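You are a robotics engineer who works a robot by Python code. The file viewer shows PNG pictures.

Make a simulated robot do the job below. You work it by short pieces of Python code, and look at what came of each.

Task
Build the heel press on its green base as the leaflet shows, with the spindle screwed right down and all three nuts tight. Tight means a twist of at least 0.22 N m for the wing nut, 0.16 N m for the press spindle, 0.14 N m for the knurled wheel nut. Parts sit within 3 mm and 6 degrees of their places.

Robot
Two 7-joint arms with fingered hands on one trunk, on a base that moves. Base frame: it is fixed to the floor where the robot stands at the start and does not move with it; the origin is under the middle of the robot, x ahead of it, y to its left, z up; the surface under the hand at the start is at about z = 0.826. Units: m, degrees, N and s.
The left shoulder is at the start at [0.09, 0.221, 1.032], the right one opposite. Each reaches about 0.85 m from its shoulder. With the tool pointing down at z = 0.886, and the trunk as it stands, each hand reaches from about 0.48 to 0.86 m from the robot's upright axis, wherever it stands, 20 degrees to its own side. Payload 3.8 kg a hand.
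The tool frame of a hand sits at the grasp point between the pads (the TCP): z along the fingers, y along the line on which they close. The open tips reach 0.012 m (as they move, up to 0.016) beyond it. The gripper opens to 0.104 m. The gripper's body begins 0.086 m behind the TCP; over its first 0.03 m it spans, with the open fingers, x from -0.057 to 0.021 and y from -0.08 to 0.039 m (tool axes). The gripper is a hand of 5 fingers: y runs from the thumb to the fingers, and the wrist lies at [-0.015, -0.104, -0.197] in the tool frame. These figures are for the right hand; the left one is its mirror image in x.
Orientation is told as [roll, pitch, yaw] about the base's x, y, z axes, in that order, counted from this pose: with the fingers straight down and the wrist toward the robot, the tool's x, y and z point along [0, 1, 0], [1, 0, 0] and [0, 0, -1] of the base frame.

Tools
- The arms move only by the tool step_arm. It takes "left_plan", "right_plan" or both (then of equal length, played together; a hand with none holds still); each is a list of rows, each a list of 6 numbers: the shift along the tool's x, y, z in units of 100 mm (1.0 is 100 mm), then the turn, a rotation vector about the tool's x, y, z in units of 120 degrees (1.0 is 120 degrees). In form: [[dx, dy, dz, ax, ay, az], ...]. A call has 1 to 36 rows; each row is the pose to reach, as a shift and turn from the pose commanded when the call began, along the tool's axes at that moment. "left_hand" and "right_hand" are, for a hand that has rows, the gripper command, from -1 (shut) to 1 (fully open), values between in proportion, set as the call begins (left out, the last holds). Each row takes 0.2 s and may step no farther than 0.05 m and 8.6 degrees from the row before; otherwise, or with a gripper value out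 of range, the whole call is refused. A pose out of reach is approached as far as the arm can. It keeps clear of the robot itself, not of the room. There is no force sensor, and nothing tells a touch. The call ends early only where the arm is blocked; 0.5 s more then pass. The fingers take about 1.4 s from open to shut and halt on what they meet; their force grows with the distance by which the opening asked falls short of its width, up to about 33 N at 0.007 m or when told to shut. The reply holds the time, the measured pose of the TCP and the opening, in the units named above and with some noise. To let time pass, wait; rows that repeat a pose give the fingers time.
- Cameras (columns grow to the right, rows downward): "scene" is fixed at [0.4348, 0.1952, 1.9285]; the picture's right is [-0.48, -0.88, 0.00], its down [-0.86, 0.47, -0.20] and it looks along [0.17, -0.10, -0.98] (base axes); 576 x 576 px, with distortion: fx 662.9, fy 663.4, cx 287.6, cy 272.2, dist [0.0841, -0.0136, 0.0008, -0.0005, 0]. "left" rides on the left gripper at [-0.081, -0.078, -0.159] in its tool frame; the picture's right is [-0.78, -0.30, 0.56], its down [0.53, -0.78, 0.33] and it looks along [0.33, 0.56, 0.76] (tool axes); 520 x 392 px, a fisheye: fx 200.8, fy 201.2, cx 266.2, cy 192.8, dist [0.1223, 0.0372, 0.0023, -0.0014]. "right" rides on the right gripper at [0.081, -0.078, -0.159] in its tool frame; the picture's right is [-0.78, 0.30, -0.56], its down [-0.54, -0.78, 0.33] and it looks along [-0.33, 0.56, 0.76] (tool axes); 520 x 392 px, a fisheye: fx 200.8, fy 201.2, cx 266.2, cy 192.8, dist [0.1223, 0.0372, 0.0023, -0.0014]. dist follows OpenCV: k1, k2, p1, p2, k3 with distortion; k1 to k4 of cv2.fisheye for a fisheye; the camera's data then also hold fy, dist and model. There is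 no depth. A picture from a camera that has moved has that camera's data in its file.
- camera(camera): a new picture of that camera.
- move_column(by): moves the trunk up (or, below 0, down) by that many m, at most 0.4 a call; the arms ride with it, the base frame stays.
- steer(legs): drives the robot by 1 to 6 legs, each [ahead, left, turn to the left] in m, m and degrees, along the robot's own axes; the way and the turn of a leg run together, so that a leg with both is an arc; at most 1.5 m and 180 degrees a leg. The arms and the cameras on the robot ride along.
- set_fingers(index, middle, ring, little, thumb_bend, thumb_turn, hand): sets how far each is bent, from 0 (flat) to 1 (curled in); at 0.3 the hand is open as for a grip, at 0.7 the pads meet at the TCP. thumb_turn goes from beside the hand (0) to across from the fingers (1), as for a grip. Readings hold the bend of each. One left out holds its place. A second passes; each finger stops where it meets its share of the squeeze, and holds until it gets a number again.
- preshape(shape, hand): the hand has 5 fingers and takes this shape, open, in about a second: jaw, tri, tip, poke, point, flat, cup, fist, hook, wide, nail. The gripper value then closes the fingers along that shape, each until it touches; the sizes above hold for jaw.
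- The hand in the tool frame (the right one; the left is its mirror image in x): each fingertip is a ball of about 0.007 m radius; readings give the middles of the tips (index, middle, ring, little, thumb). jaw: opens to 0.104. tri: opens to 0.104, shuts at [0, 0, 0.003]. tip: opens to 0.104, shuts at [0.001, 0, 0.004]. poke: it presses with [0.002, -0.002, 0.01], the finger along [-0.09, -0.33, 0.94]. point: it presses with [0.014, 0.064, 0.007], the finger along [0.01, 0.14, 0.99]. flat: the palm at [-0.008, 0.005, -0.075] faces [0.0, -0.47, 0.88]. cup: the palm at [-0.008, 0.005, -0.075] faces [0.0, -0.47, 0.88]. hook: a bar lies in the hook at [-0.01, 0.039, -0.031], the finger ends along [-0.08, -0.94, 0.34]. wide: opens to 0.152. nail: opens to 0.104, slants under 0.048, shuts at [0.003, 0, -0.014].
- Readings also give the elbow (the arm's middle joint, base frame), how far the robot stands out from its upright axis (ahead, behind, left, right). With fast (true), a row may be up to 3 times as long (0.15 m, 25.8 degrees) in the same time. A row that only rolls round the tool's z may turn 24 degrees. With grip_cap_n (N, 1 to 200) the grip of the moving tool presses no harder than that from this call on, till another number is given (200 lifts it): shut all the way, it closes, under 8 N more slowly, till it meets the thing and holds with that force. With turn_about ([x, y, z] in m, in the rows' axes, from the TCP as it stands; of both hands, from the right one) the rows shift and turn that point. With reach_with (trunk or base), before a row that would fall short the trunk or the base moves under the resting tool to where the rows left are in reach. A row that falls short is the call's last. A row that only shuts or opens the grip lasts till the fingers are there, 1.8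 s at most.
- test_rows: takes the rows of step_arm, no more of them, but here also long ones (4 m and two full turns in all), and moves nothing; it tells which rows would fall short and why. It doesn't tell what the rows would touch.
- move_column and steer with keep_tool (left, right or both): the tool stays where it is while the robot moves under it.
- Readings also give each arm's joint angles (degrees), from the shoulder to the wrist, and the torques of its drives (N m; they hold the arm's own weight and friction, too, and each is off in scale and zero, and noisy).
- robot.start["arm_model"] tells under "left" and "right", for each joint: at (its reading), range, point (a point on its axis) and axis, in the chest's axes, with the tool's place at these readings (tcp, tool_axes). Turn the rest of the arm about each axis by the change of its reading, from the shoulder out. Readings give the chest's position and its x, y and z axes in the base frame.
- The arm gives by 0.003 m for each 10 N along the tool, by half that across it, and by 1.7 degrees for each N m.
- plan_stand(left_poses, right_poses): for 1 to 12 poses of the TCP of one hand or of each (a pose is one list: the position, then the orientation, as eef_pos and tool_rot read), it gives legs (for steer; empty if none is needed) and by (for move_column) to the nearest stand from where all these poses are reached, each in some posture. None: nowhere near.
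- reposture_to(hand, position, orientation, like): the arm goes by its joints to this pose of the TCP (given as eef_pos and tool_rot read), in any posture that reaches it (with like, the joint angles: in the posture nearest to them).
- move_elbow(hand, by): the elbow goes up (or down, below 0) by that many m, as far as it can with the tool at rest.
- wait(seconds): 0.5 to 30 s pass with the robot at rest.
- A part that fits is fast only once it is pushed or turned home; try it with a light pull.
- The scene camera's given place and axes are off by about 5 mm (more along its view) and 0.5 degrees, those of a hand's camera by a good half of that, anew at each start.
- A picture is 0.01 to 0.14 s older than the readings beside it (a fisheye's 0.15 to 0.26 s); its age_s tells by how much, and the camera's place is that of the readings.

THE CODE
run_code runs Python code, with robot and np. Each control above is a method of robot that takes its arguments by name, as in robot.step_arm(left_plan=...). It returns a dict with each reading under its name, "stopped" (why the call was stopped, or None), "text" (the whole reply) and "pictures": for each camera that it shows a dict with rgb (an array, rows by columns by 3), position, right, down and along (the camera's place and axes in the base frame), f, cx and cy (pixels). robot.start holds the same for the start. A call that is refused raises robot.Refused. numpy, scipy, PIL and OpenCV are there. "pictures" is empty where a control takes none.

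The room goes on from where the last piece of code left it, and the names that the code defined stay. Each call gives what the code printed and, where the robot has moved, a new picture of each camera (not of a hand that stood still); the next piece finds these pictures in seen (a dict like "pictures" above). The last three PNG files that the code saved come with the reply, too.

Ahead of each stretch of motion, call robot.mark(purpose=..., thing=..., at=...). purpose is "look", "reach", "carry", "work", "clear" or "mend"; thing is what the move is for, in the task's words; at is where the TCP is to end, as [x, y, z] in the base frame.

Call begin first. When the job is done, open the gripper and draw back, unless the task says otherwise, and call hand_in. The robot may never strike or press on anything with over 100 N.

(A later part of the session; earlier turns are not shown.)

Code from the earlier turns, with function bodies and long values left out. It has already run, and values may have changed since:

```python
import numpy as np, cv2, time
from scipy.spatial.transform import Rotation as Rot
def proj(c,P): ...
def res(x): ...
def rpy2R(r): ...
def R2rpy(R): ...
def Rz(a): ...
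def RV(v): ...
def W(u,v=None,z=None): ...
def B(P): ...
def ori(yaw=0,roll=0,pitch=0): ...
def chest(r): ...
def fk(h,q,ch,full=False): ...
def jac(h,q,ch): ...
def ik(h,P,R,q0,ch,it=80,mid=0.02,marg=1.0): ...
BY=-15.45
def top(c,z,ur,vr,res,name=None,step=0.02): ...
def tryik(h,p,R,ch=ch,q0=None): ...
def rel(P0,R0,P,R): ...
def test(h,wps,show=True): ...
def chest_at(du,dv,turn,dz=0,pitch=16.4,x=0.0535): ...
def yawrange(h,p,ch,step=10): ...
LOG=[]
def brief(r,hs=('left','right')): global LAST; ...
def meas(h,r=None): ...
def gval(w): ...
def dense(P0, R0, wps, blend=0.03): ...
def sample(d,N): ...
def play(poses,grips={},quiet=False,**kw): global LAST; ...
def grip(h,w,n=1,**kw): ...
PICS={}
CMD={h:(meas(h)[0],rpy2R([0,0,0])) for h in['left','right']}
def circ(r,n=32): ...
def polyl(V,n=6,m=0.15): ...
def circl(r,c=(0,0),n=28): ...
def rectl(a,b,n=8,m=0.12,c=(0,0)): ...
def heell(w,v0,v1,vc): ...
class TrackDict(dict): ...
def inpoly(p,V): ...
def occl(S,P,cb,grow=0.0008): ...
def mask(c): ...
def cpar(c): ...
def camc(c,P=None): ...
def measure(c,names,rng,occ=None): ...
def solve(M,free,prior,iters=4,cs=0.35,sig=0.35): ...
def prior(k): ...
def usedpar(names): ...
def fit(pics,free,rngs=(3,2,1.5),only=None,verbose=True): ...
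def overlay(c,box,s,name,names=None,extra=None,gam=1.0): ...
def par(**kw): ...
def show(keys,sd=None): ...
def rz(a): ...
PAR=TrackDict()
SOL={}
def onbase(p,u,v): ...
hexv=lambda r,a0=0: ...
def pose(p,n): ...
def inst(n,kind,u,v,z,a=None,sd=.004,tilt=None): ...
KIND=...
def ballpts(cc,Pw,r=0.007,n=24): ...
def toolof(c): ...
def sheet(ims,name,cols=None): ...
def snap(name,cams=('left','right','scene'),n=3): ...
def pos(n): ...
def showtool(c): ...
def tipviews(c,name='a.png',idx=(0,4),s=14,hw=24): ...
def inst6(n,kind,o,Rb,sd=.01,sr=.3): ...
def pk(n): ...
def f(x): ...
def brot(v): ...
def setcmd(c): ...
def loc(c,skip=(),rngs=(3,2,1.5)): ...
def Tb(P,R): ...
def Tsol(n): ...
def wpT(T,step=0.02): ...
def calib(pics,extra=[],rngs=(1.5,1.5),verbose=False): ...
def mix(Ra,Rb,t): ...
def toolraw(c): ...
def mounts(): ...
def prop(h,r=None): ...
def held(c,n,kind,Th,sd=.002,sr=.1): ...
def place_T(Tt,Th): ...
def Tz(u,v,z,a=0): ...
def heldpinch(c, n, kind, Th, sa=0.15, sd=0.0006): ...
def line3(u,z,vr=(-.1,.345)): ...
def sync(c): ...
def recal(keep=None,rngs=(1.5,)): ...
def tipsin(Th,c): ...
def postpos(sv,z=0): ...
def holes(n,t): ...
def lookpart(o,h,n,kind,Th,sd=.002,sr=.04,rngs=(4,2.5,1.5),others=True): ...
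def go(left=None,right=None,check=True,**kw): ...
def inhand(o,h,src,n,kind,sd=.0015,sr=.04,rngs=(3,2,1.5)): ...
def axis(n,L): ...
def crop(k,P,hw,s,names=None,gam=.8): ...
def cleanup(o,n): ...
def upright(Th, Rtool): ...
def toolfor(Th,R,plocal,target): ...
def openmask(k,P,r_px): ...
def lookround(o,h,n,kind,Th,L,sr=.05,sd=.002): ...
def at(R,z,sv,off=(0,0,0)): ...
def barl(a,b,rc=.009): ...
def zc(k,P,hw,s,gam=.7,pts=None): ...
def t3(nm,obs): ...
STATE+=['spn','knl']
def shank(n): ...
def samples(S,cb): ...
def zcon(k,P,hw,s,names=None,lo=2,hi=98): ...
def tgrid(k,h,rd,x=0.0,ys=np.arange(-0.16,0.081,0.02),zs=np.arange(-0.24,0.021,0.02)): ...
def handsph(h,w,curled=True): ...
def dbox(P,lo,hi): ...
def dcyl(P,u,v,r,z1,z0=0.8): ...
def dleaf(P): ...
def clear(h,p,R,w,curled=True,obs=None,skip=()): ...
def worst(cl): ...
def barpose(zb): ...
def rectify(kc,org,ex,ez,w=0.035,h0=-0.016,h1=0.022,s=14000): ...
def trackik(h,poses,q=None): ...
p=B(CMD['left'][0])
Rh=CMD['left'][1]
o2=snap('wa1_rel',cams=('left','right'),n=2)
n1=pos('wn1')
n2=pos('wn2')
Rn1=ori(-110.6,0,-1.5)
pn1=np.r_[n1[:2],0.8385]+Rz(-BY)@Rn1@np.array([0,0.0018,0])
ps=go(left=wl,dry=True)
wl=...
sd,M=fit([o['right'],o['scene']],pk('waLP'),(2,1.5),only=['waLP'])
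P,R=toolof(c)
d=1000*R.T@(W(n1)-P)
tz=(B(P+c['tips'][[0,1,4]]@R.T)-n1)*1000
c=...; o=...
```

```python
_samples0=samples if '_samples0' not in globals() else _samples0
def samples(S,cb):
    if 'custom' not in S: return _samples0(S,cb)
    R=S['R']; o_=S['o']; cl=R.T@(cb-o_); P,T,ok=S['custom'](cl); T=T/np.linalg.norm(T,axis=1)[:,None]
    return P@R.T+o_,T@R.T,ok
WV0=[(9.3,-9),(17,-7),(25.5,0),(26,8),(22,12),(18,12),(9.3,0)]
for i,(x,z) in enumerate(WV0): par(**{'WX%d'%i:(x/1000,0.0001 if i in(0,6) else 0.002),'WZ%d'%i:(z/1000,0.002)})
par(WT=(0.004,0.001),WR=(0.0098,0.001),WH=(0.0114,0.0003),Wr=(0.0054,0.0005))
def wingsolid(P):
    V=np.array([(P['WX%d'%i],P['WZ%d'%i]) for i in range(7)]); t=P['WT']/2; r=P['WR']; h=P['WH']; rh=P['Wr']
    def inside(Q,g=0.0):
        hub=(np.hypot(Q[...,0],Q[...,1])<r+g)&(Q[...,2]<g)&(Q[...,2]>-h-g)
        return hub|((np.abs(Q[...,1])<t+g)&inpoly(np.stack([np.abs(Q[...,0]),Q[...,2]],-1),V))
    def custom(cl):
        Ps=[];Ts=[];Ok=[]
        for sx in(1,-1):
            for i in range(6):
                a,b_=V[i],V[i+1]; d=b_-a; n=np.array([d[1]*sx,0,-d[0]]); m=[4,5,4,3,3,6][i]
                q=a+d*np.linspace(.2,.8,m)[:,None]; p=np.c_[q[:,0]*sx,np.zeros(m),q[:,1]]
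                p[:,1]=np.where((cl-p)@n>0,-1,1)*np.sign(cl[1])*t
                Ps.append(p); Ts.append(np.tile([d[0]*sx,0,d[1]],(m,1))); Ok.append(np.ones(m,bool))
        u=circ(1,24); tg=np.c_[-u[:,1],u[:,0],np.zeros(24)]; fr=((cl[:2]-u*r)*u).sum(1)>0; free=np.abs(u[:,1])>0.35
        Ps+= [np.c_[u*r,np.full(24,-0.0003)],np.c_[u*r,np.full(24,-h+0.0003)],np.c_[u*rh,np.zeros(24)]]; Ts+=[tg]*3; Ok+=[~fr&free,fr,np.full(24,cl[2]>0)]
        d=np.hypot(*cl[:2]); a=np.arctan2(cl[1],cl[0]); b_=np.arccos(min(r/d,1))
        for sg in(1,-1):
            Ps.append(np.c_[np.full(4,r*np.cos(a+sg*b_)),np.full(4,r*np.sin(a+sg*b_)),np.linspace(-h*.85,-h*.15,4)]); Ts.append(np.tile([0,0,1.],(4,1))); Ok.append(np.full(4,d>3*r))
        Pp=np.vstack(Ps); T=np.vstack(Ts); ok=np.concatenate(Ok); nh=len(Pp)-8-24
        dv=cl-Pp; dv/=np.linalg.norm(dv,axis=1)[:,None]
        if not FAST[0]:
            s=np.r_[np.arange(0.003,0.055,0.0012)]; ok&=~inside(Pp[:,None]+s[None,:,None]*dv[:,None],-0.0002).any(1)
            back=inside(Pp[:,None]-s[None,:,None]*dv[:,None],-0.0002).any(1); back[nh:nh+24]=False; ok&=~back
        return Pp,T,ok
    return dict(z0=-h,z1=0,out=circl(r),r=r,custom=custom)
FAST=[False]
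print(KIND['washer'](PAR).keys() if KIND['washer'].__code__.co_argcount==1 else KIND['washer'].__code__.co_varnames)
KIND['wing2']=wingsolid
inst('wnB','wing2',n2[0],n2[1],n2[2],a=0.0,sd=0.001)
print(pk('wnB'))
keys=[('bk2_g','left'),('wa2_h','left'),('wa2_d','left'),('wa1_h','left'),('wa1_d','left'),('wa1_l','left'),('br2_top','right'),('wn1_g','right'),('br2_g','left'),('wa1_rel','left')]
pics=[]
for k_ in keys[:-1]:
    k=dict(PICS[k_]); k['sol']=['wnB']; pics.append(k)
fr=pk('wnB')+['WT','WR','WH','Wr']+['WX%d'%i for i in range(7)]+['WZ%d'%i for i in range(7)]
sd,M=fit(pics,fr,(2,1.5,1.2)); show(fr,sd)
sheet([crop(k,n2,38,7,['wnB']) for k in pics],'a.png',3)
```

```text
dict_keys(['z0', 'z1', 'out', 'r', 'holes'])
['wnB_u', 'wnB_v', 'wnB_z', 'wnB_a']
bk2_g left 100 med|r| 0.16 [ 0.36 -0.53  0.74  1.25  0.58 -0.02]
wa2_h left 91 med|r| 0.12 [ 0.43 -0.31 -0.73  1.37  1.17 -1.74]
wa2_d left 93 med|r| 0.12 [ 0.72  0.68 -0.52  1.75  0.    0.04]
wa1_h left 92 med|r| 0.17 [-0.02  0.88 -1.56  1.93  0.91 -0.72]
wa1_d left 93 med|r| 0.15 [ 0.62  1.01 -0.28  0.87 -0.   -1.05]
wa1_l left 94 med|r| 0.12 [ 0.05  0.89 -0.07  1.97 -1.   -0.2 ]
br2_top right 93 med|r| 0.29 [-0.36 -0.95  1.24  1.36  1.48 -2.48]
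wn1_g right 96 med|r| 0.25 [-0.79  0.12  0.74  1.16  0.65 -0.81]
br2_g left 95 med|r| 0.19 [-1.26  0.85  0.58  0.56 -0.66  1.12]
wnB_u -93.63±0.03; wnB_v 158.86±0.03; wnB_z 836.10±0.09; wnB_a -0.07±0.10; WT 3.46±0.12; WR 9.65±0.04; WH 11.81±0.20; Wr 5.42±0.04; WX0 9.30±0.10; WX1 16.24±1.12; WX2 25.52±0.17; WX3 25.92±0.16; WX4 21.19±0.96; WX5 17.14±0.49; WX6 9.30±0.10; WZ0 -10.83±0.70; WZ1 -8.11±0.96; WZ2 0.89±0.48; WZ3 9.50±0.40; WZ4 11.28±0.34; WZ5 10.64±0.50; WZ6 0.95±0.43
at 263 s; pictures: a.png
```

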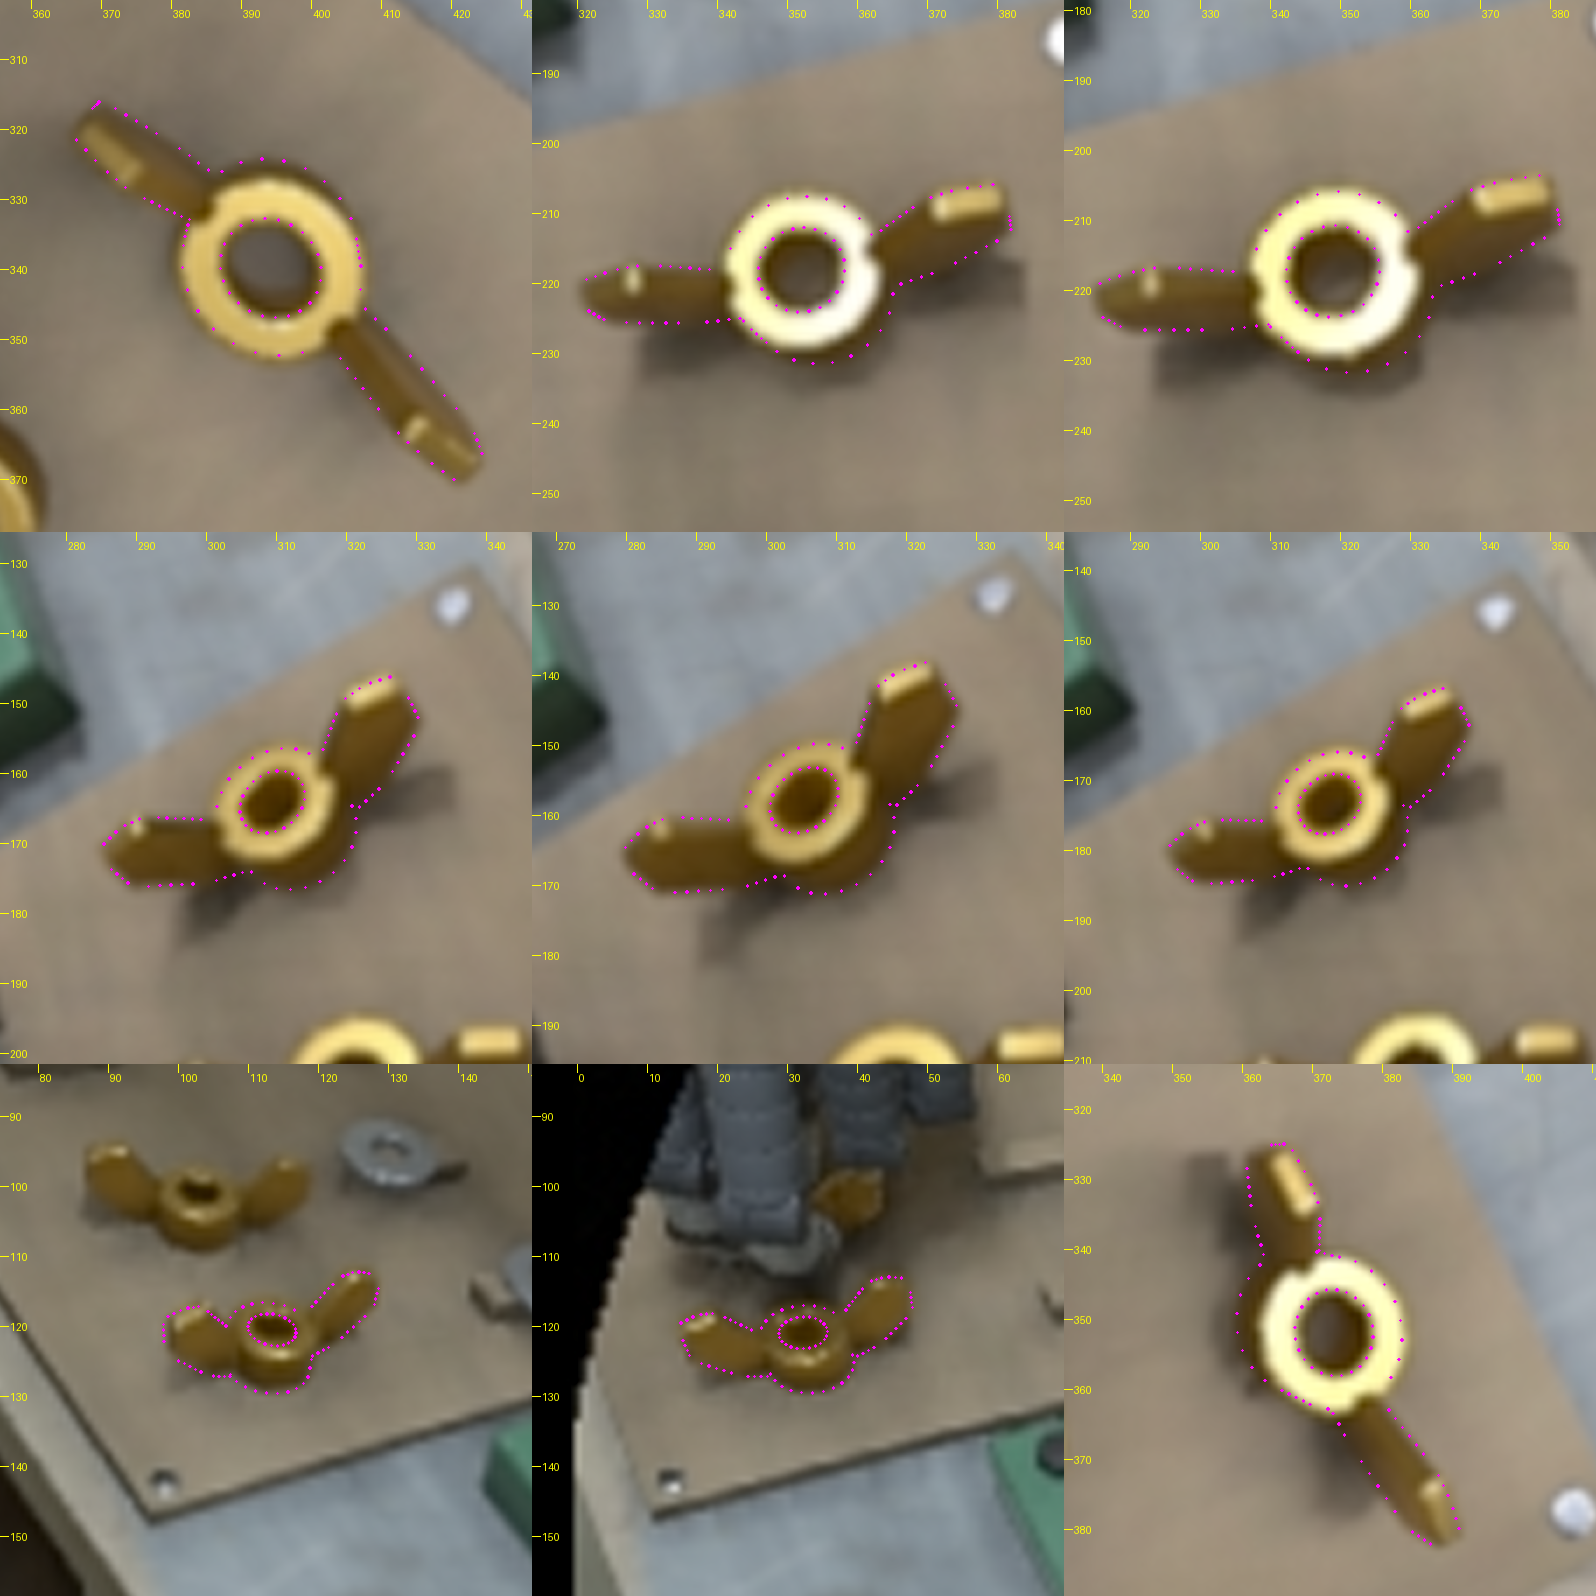

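```python
def chroma(k):
    q=dict(k); rgb=k['rgb'].astype(float); s=rgb.sum(2)+25
    b=np.clip((rgb[...,0]-rgb[...,2])/s,0.0,1)
    q['rgb']=np.stack([b*400,0.25*rgb.mean(2),0*b],-1); q.pop('sm',None); q['mask']=np.zeros(b.shape,bool); q['mask'][:3]=1; q['mask'][-3:]=1; q['mask'][:,:3]=1; q['mask'][:,-3:]=1
    return q
def capsmask(k,h,rd,Pn,T=None):
    # mask of the parts of hand h that stand in front of the point Pn (bench)
    cc=camc(k); P,R=T if T is not None else meas(h,rd); m=np.zeros(k['rgb'].shape[:2],np.uint8); dn=np.linalg.norm(W(Pn)-cc['position'])
    tips=np.array(rd[h+'_fingertips']); sx=1 if h=='right' else -1; segs=[]
    for i in range(2):
        t=tips[i]
        if t[2]>-0.02: d=t+[0,0.012,-0.022]; segs+=[(t,d,0.007,0.008),(d,np.array([t[0],0.038+0.5*(t[1]-0.015),-0.047]),0.008,0.009)]
    t=tips[4]; ip=t+[0,-0.018,-0.016]; segs+=[(t,ip,0.008,0.0105),(ip,np.array([0,-0.047,-0.045]),0.0105,0.017),(np.array([0,-0.047,-0.045]),np.array([0,-0.04,-0.10]),0.019,0.021)]
    for a,b_,ra,rb in segs:
        for s in np.linspace(0,1,10):
            p=P+R@(a*(1-s)+b_*s); d=np.linalg.norm(p-cc['position'])
            if d<dn+0.004:
                uv=proj(cc,p)
                if np.abs(uv).max()<3000: cv2.circle(m,(int(round(uv[0])),int(round(uv[1]))),int(round(cc['f']*(ra*(1-s)+rb*s)/d)),1,-1)
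    return m>0
def nutpics(o,n,h=None,cams=('left','right','scene')):
    out=[]; Pn=pos(n) if n+'_u' in PAR and False else SOL[n](PAR)['o']
    for cam in cams:
        if cam not in o: continue
        q=chroma(o[cam]); q['sol']=[n]
        if cam=='scene': q['mask']|=mask(o[cam])
        elif h is not None: q['mask']|=capsmask(o[cam],h,o[cam]['rd'],Pn,toolof(o[h]))
        out.append(q)
    return out
def looknut(o,h,Th,n='wnH',sd_=0.0015,sr=0.06,rngs=(3,2,1.5)):
    P,R=toolof(o[h]); Pb=B(P+R@Th[:3,3]); Rb=Rz(-BY)@R@Th[:3,:3]
    inst6(n,'wing2',Pb,Rb,sd=sd_,sr=sr)
    ps=nutpics(o,n,h); sd,M=fit(ps,pk(n),rngs); show(pk(n),sd)
    S=SOL[n](PAR); T=np.eye(4); T[:3,:3]=R.T@Rz(BY)@S['R']; T[:3,3]=R.T@(W(S['o'])-P)
    ax=S['R'][:,2]; bt=S['o']-0.0118*ax
    print('top',np.round(S['o']*1000,2),'bottom',np.round(bt*1000,2),'tilt',np.round(np.degrees(ax[:2]),2),'wing angle',round(float(np.degrees(np.arctan2(S['R'][1,0],S['R'][0,0]))),1))
    for k in o.values(): k['sol']=[x for x in k['sol'] if x!=n]+[n]
    return T,S['o'],bt
P,R=toolof(c); Th0=np.eye(4); Th0[:3,:3]=R.T@Rz(BY)@Rz(-20.6); Th0[:3,3]=R.T@(W(n1)-P)
for k in o.values(): k['sol']=[x for x in k['sol'] if x not in('wn1','wnH')]
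Th_n,tp,bt=looknut(o,'left',Th0)
print(np.round(Th_n,4)); tipsin(Th_n,c)
sheet([crop(c,n1,35,9,['wnH']),crop(o['right'],n1,35,9,['wnH'])],'a.png',3)
```

```text
wn1_g left 55 med|r| 0.43 [ 0.44 -0.82 -0.87  0.39 -1.99 -0.34]
wn1_g right 28 med|r| 0.26 [-0.79  0.12  0.74  1.16  0.65 -0.81]
wn1_g scene 1 med|r| 0.69 [0 0 0 0 0 0]
wnH_u -87.05±0.24; wnH_v 206.95±0.27; wnH_z 835.21±0.39; wnH_tx 0.69±1.49; wnH_ty 2.65±1.41; wnH_a -3.28±0.63
top [-87.05 206.95 835.21] bottom [-87.59 207.11 823.42] tilt [ 2.62 -0.76] wing angle -23.9
[[ 0.9972  0.0529  0.0535  0.002 ]
 [ 0.0519 -0.9984  0.0205  0.0001]
 [ 0.0545 -0.0177 -0.9984  0.004 ]
 [ 0.      0.      0.      1.    ]]
tips in part [array([ -9.9, -12.7,  -0.5]), array([  7.8, -11.7,   0.9]), array([-2. , 14.3,  0.5])]
at 263 s; pictures: a.png
```

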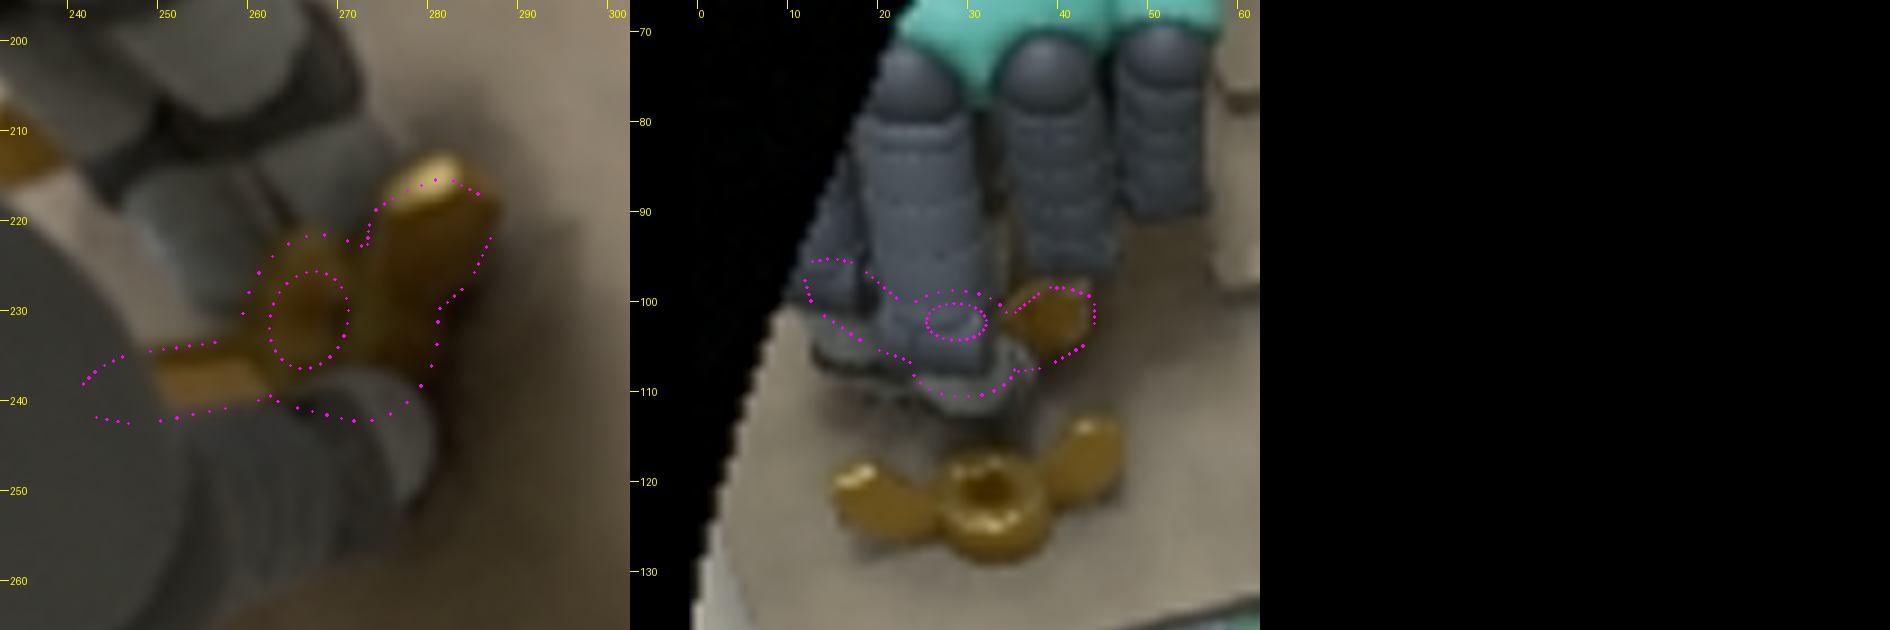

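```python
def chroma(k):
    q=dict(k); rgb=k['rgb'].astype(float); s=rgb.sum(2)+25
    b=np.clip((rgb[...,0]-rgb[...,2])/s,0.0,1)
    q['rgb']=np.stack([b*200,0.6*rgb[...,0],0.6*rgb[...,2]],-1); q.pop('sm',None); q['mask']=np.zeros(b.shape,bool); q['mask'][:3]=1; q['mask'][-3:]=1; q['mask'][:,:3]=1; q['mask'][:,-3:]=1
    return q
ims=[]
for t0 in(0,8,16):
    T1=Th0.copy(); T1[:3,:3]=Th0[:3,:3]@RV([0,t0,0]); T1[2,3]-=0.001
    T_,tp,bt=looknut(o,'left',T1,sr=0.15,rngs=(4,3,2,1.5))
    ims+=[crop(c,n1,30,10,['wnH'])]
ims+=[crop(PICS['wn1_d','left'],n1,30,10,[]),crop(c,n1,30,10,[]),crop(o['right'],n1,30,10,['wnH'])]
sheet(ims,'a.png',3)
```

```text
wn1_g left 47 med|r| 0.45 [ 0.44 -0.82 -0.87  0.39 -1.99 -0.34]
wn1_g right 36 med|r| 0.27 [-0.79  0.12  0.74  1.16  0.65 -0.81]
wn1_g scene 6 med|r| 0.31 [0 0 0 0 0 0]
wnH_u -88.26±0.39; wnH_v 207.17±0.34; wnH_z 835.35±0.39; wnH_tx 2.46±2.00; wnH_ty 4.52±1.83; wnH_a -1.96±0.70
top [-88.26 207.17 835.35] bottom [-89.18 207.69 823.6 ] tilt [ 4.47 -2.53] wing angle -22.5
wn1_g left 41 med|r| 0.35 [ 0.44 -0.82 -0.87  0.39 -1.99 -0.34]
wn1_g right 41 med|r| 0.22 [-0.79  0.12  0.74  1.16  0.65 -0.81]
wn1_g scene 6 med|r| 0.15 [0 0 0 0 0 0]
wnH_u -88.51±0.38; wnH_v 207.15±0.33; wnH_z 835.30±0.38; wnH_tx -1.34±1.74; wnH_ty -1.99±1.75; wnH_a -1.88±0.73
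top [-88.51 207.15 835.3 ] bottom [-89.63 207.5  823.56] tilt [ 5.41 -1.68] wing angle -22.5
wn1_g left 42 med|r| 0.37 [ 0.44 -0.82 -0.87  0.39 -1.99 -0.34]
wn1_g right 40 med|r| 0.24 [-0.79  0.12  0.74  1.16  0.65 -0.81]
wn1_g scene 6 med|r| 0.10 [0 0 0 0 0 0]
wnH_u -88.59±0.39; wnH_v 207.12±0.32; wnH_z 835.34±0.38; wnH_tx -4.88±1.74; wnH_ty -9.00±1.76; wnH_a -1.73±0.78
top [-88.59 207.12 835.34] bottom [-89.8  207.34 823.61] tilt [ 5.86 -1.08] wing angle -22.6
at 263 s; pictures: a.png
```

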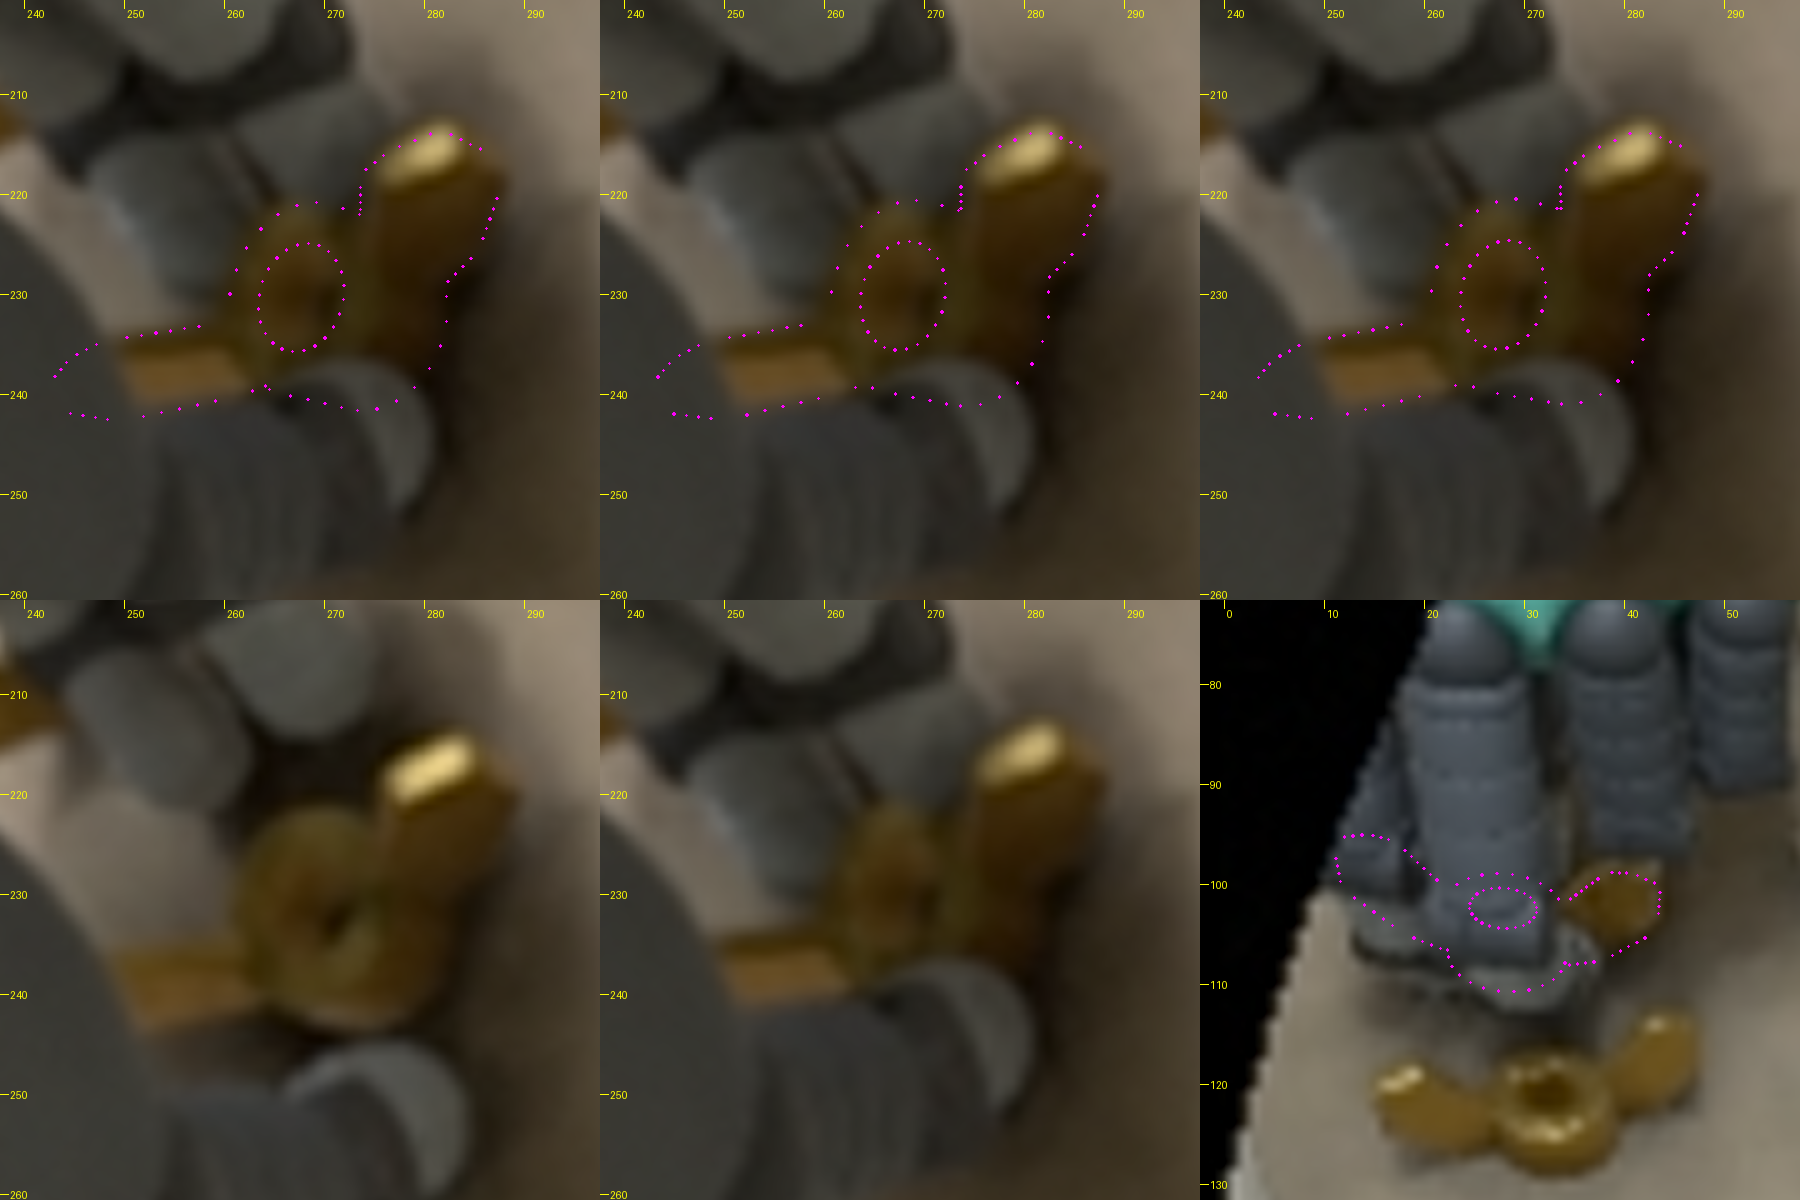

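```python
STATE.remove('wn1'); sync(c); p=B(CMD['left'][0]); R=CMD['left'][1]
Th_n=Th0.copy(); Th_n[:3,3]=[0.0007,0.0002,0.0033]
Rh=ori(90,0,-1.4)
ph=toolfor(Th_n,Rh,[0,0,-0.0118],postpos(1,PAR['zT']+0.005))
wl=[(p+[0,0,0.008],R,0.004,0.002),(p+[0,0,0.03],R,0.015,0.01),(np.array([-0.075,0.195,0.95]),ori(-75,0,-1.4),0.03,0.04),(np.array([-0.05,0.16,1.04]),ori(-15,0,-1.4),0.03,0.04),(np.array([-0.018,0.108,1.068]),ori(45,0,-1.4),0.03,0.03),(ph+[0,0.002,0.014],Rh,0.03,0.008),(ph,Rh,0.006)]
ps=go(left=wl,dry=True)
for (P,R_),t in list(zip(ps['left'],trackik('left',ps['left'])))[::2]: print(np.round(B(P)*1000),round(R2rpy(R_)[2]-BY),worst(clear('left',B(P),R_,0.010)),np.round(t[0]),np.round(t[3],2))
```

```text
33 rows; left hand would fall short: row 28, 29, 30, 31, 32, 33 (row 28: joint 5, 6 at its end (1 is at the shoulder); short by 0.003 m and 161.0 degrees; another posture of the arm reaches the last pose; with reach_with the robot looks for a place from which the rows are in reach)
left fingertips at the last pose, as now bent (base frame): [[0.655, 0.118, 1.044], [0.638, 0.123, 1.044], [0.617, 0.108, 1.112], [0.605, 0.11, 1.117], [0.638, 0.094, 1.045]]
[-89. 207. 843.] -111 ('blue', 64.8, 'curl') [  78.   43.  -74.   58.  112.  -99. -112.] [-0.36  0.26  1.08]
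[-89. 207. 858.] -111 ('blue', 65.4, 'curl') [  80.   44.  -75.   59.  114. -100. -111.] [-0.36  0.26  1.09]
[-86. 205. 883.] -105 ('green', 65.3, 'curl') [  81.   47.  -74.   63.  115.  -98. -103.] [-0.37  0.27  1.09]
[-80. 200. 918.] -89 ('green', 66.4, 'curl') [ 80.  52. -67.  71. 115. -92. -86.] [-0.4   0.29  1.1 ]
[-74. 192. 952.] -74 ('green', 58.8, 'fing') [ 78.  56. -60.  80. 112. -85. -68.] [-0.42  0.3   1.1 ]
[-68. 185. 976.] -58 ('green', 54.3, 'fing') [ 75.  60. -56.  88. 107. -78. -49.] [-0.43  0.3   1.1 ]
[-61. 176. 999.] -42 ('green', 52.8, 'fing') [ 76.  62. -54.  96. 100. -73. -29.] [-0.45  0.31  1.1 ]
[ -55.  166. 1021.] -27 ('green', 51.1, 'fing') [ 80.  64. -57. 102.  90. -70.  -7.] [-0.45  0.31  1.12]
[ -47.  154. 1038.] -11 ('green', 46.9, 'fing') [ 86.  63. -62. 107.  79. -71.  16.] [-0.44  0.31  1.13]
[ -39.  143. 1048.] 4 ('green', 46.2, 'fing') [ 94.  60. -70. 110.  70. -76.  38.] [-0.42  0.3   1.15]
[ -31.  130. 1056.] 20 ('postL', 42.1, 'fing') [104.  54. -79. 109.  65. -83.  59.] [-0.4   0.29  1.17]
[ -24.  117. 1062.] 35 ('postL', 37.4, 'fing') [113.  47. -89. 106.  65. -90.  77.] [-0.37  0.27  1.2 ]
[ -16.  106. 1065.] 51 ('postL', 31.9, 'thumb') [121.  39. -99. 100.  70. -96.  94.] [-0.35  0.24  1.24]
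[ -10.   95. 1065.] 67 ('postL', 26.2, 'thumb') [ 126.   29. -106.   92.   77. -100.  108.] [-0.32  0.21  1.26]
[  -4.   86. 1064.] 82 ('postL', 23.3, 'thumb') [ 128.   20. -112.   82.   86. -104.  119.] [-0.3   0.17  1.28]
[  -1.   81. 1060.] 90 ('postL', 20.2, 'thumb') [ 128.   16. -115.   77.   90. -106.  124.] [-0.29  0.15  1.28]
[  -1.   79. 1049.] 90 ('postL', 10.1, 'thumb') [ 127.   16. -115.   77.   90. -105.  126.] [-0.29  0.15  1.27]
at 263 s; pictures: scene
```

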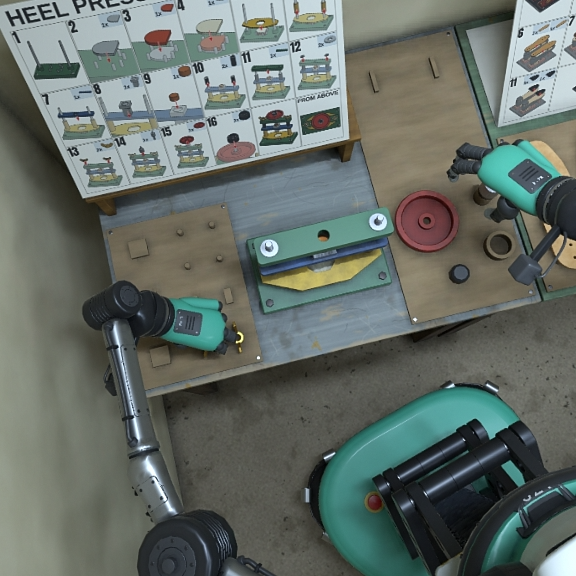

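```python
def rows_of(h,ps):
    out=[]; prev=np.zeros(3)
    for P,R in ps:
        r_=np.array(rel(*CMD[h],P,R)); v=r_[3:]*120; a=np.linalg.norm(v)
        if a>1e-6:
            cand=[v/a*(a+360*k) for k in(-2,-1,0,1)]; v=min(cand,key=lambda x:np.linalg.norm(x-prev))
        prev=v; out.append([float(x) for x in np.r_[r_[:3],v/120]])
    return out
def play(poses,grips={},quiet=False,**kw):
    N=len(next(iter(poses.values()))); k=0; nch=int(np.ceil(N/36)); size=int(np.ceil(N/nch))
    while k<N:
        args=dict(kw)
        for h,ps in poses.items():
            args[h+'_plan']=rows_of(h,ps[k:k+size])
            if k==0 and grips.get(h) is not None: args[h+'_hand']=grips[h]
        r=robot.step_arm(**args)
        for h,ps in poses.items(): CMD[h]=ps[k:k+size][-1]
        k+=size
        if r['stopped']: break
    global LAST
    if quiet: LAST=r; LOG.append({k:v for k,v in r.items() if k!='pictures'})
    else:
        brief(r,list(poses))
        for h in poses:
            P,R=meas(h); print('  err mm',np.round(1000*(B(P)-B(CMD[h][0])),1),'deg',np.round(np.degrees(Rz(-BY)@Rot.from_matrix(R@CMD[h][1].T).as_rotvec()),2))
    if r['stopped']: print(r['text'][:600])
    return r
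def testposes(poses):
    N=len(next(iter(poses.values()))); idx=np.unique(np.linspace(0,N-1,min(N,36)).round().astype(int))
    t=robot.test_rows(**{h+'_plan':[rows_of(h,ps)[i] for i in idx] for h,ps in poses.items()})['text']
    return t.startswith('every row is in reach'),t
def go(left=None,right=None,lw=None,rw=None,hold=0,dry=False,check=True,**kw):
    ds={h:dense(*CMD[h],w) for h,w in(('left',left),('right',right)) if w}
    N=max(1,int(np.ceil(max(d[3][-1] for d in ds.values())-1e-6)))
    poses={h:sample(d,N) for h,d in ds.items()}
    if dry or check:
        ok,t=testposes(poses)
        if dry: print(N,'rows;',t.split('\n')[0][:500]); return poses
        if not ok: raise RuntimeError(t[:500])
    for h in poses: poses[h]+=[poses[h][-1]]*hold
    g={'left':None if lw is None else gval(lw),'right':None if rw is None else gval(rw)}
    return play(poses,g,**kw)
ps=go(left=wl,dry=True)
print(np.round(rows_of('left',ps['left'])[-8:],3))
```

```text
33 rows; every row is in reach
[[ 1.104  0.785 -2.245  0.004  0.034 -1.414]
 [ 1.152  0.821 -2.24   0.004  0.036 -1.479]
 [ 1.197  0.854 -2.23   0.004  0.037 -1.543]
 [ 1.24   0.886 -2.219  0.005  0.039 -1.608]
 [ 1.264  0.905 -2.204  0.005  0.041 -1.656]
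 [ 1.279  0.917 -2.183  0.005  0.041 -1.673]
 [ 1.29   0.929 -2.128  0.005  0.041 -1.673]
 [ 1.292  0.935 -2.07   0.005  0.041 -1.673]]
at 263 s; pictures: scene
```

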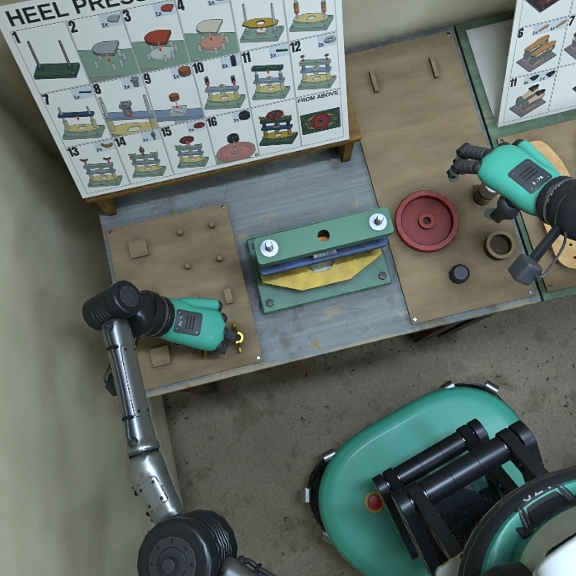

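```python
robot.mark(purpose='carry',thing='wing nut',at=list(W(ph)))
r=go(left=[wl[0],(p+[0,0,0.03],R,0.012)],hold=1)
o=snap('wn1_l'); c=o['left']
loc(c); loc(o['right'],skip=('whl','spn'))
print(c['tips'][[0,1,4]])
T_,tp,bt=looknut(o,'left',Th_n,sr=0.08); print(np.round(T_,4))
sheet([crop(c,tp,30,10,['wnH']),crop(c,tp,30,10,[]),crop(o['right'],tp,30,10,['wnH'])],'a.png',3)
```

```text
t 264.6 stopped None
left [-0.0877  0.2062  0.8676] [   0.2    -1.5  -110.85] w 0.0101 q [  80.   44.  -72.   60.  113. -102. -110.] el [-0.36  0.26  1.09]
  err mm [ 1.2 -0.9 -1.3] deg [-0.09  0.17 -0.01]
wn1_l left 389 med|r| 0.24 [ 0.56  0.11 -1.05 -1.   -0.32 -1.28]
wn1_l left tool [-88.4 207.3 867. ] [   0.35   -1.48 -110.9 ] | read [-87.7 206.2 867.6] | cmd [-88.8 207.2 868.9] [   0.32   -1.36 -110.85]
wn1_l right 475 med|r| 0.14 [-0.64  0.01  0.85  1.38  0.4  -0.82]
wn1_l right tool [   1.3 -215.  1039.6] [-0.06 -9.86 25.33] | read [   1.2 -214.3 1039.6] | cmd [   0. -215. 1040.] [ -0. -10.  25.]
[[-0.0086  0.0123  0.0042]
 [ 0.0092  0.0122  0.0037]
 [ 0.0008 -0.0142  0.0031]]
wn1_l left 56 med|r| 0.28 [ 0.56  0.11 -1.05 -1.   -0.32 -1.28]
wn1_l right 38 med|r| 0.61 [-0.64  0.01  0.85  1.38  0.4  -0.82]
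wn1_l scene 7 med|r| 0.15 [0 0 0 0 0 0]
wnH_u -88.03±0.25; wnH_v 206.26±0.28; wnH_z 863.44±0.42; wnH_tx -2.12±1.22; wnH_ty 0.86±1.38; wnH_a 0.68±0.71
top [-88.03 206.26 863.44] bottom [-88.21 205.81 851.65] tilt [0.87 2.2 ] wing angle -20.0
[[ 0.9998 -0.0162  0.0066  0.0007]
 [-0.0161 -0.9998 -0.0155  0.0008]
 [ 0.0069  0.0154 -0.9999  0.0036]
 [ 0.      0.      0.      1.    ]]
at 265 s; pictures: scene, left, a.png
```

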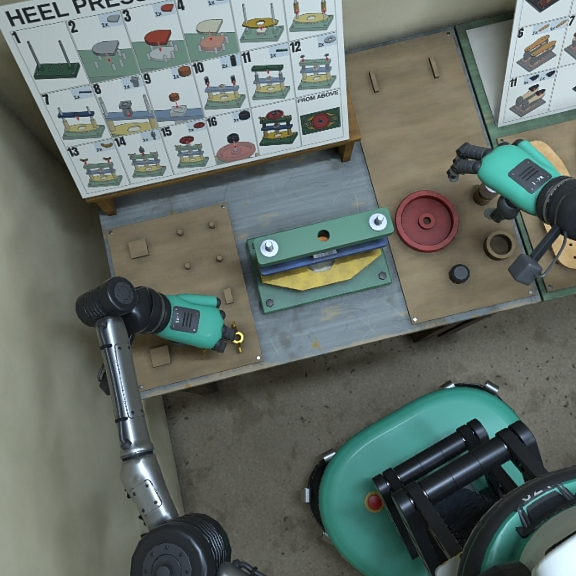

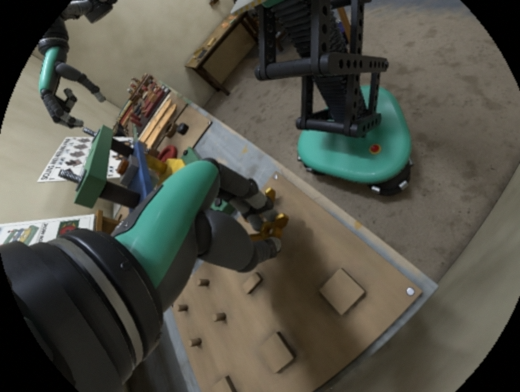

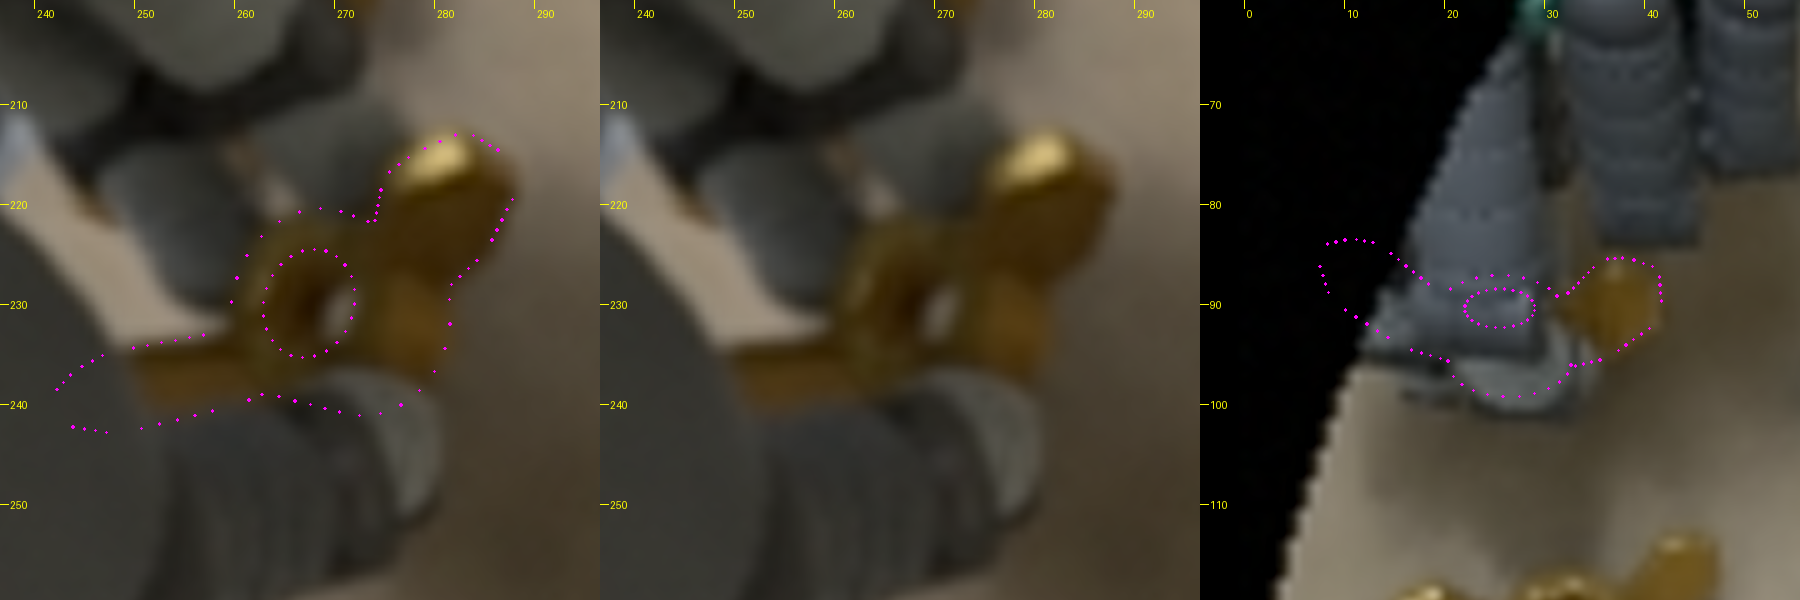

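```python
Th_n=T_
r=go(left=wl[2:],hold=2)
o=snap('wn1_top'); c=o['left']
loc(c); loc(o['right'],skip=('whl','spn'))
print(c['tips'][[0,1,4]]); print([l for l in LAST['text'].split('\n') if 'allow' in l])
T_,tp,bt=looknut(o,'left',Th_n,sr=0.08); print(np.round(T_,4))
sheet([crop(c,tp,30,10,['wnH','thrL']),crop(o['right'],tp,30,10,['wnH','thrL']),crop(c,tp,30,10,[]),crop(o['right'],tp,30,10,[])],'a.png',2)
```

```text
t 270.9 stopped None
left [-0.0005  0.0767  1.0483] [ 0.1  -1.3  90.05] w 0.0089 q [ 118.   18. -103.   76.   80. -112.  125.] el [-0.28  0.16  1.24]
  err mm [ 0.2 -2.2 -0.5] deg [-0.1   0.1   0.05]
wn1_top left 252 med|r| 0.24 [ 0.01  0.59 -1.04  0.42 -0.72 -1.34]
wn1_top left tool [   0.7   77.3 1047. ] [ 0.13 -1.41 90.12] | read [  -0.5   76.7 1048.3] | cmd [  -0.7   78.8 1048.8] [ 0.  -1.4 90. ]
wn1_top right 468 med|r| 0.17 [-0.16 -0.33  0.59  1.56  0.79 -1.19]
wn1_top right tool [   1.3 -215.2 1040.1] [-0.09 -9.86 25.33] | read [   0.9 -214.5 1039.4] | cmd [   0. -215. 1040.] [ -0. -10.  25.]
[[-0.009   0.0108  0.0039]
 [ 0.0092  0.0114  0.0033]
 [ 0.0005 -0.0163  0.0042]]
["left joints allow a turn about the tool's z of: [210.0, -50.0]"]
wn1_top left 58 med|r| 0.26 [ 0.01  0.59 -1.04  0.42 -0.72 -1.34]
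wn1_top right 52 med|r| 0.26 [-0.16 -0.33  0.59  1.56  0.79 -1.19]
wn1_top scene 1 med|r| 0.00 [0 0 0 0 0 0]
wnH_u 1.50±0.17; wnH_v 76.49±0.20; wnH_z 1044.84±0.24; wnH_tx 2.63±1.03; wnH_ty -0.66±0.92; wnH_a -0.68±0.62
top [   1.5    76.49 1044.84] bottom [   1.69   77.5  1033.09] tilt [-0.94 -4.91] wing angle -179.7
[[ 0.9998 -0.0052  0.0189 -0.0008]
 [-0.004  -0.9981 -0.0612 -0.0009]
 [ 0.0192  0.0611 -0.9979  0.0021]
 [ 0.      0.      0.      1.    ]]
at 271 s; pictures: scene, left, a.png
```

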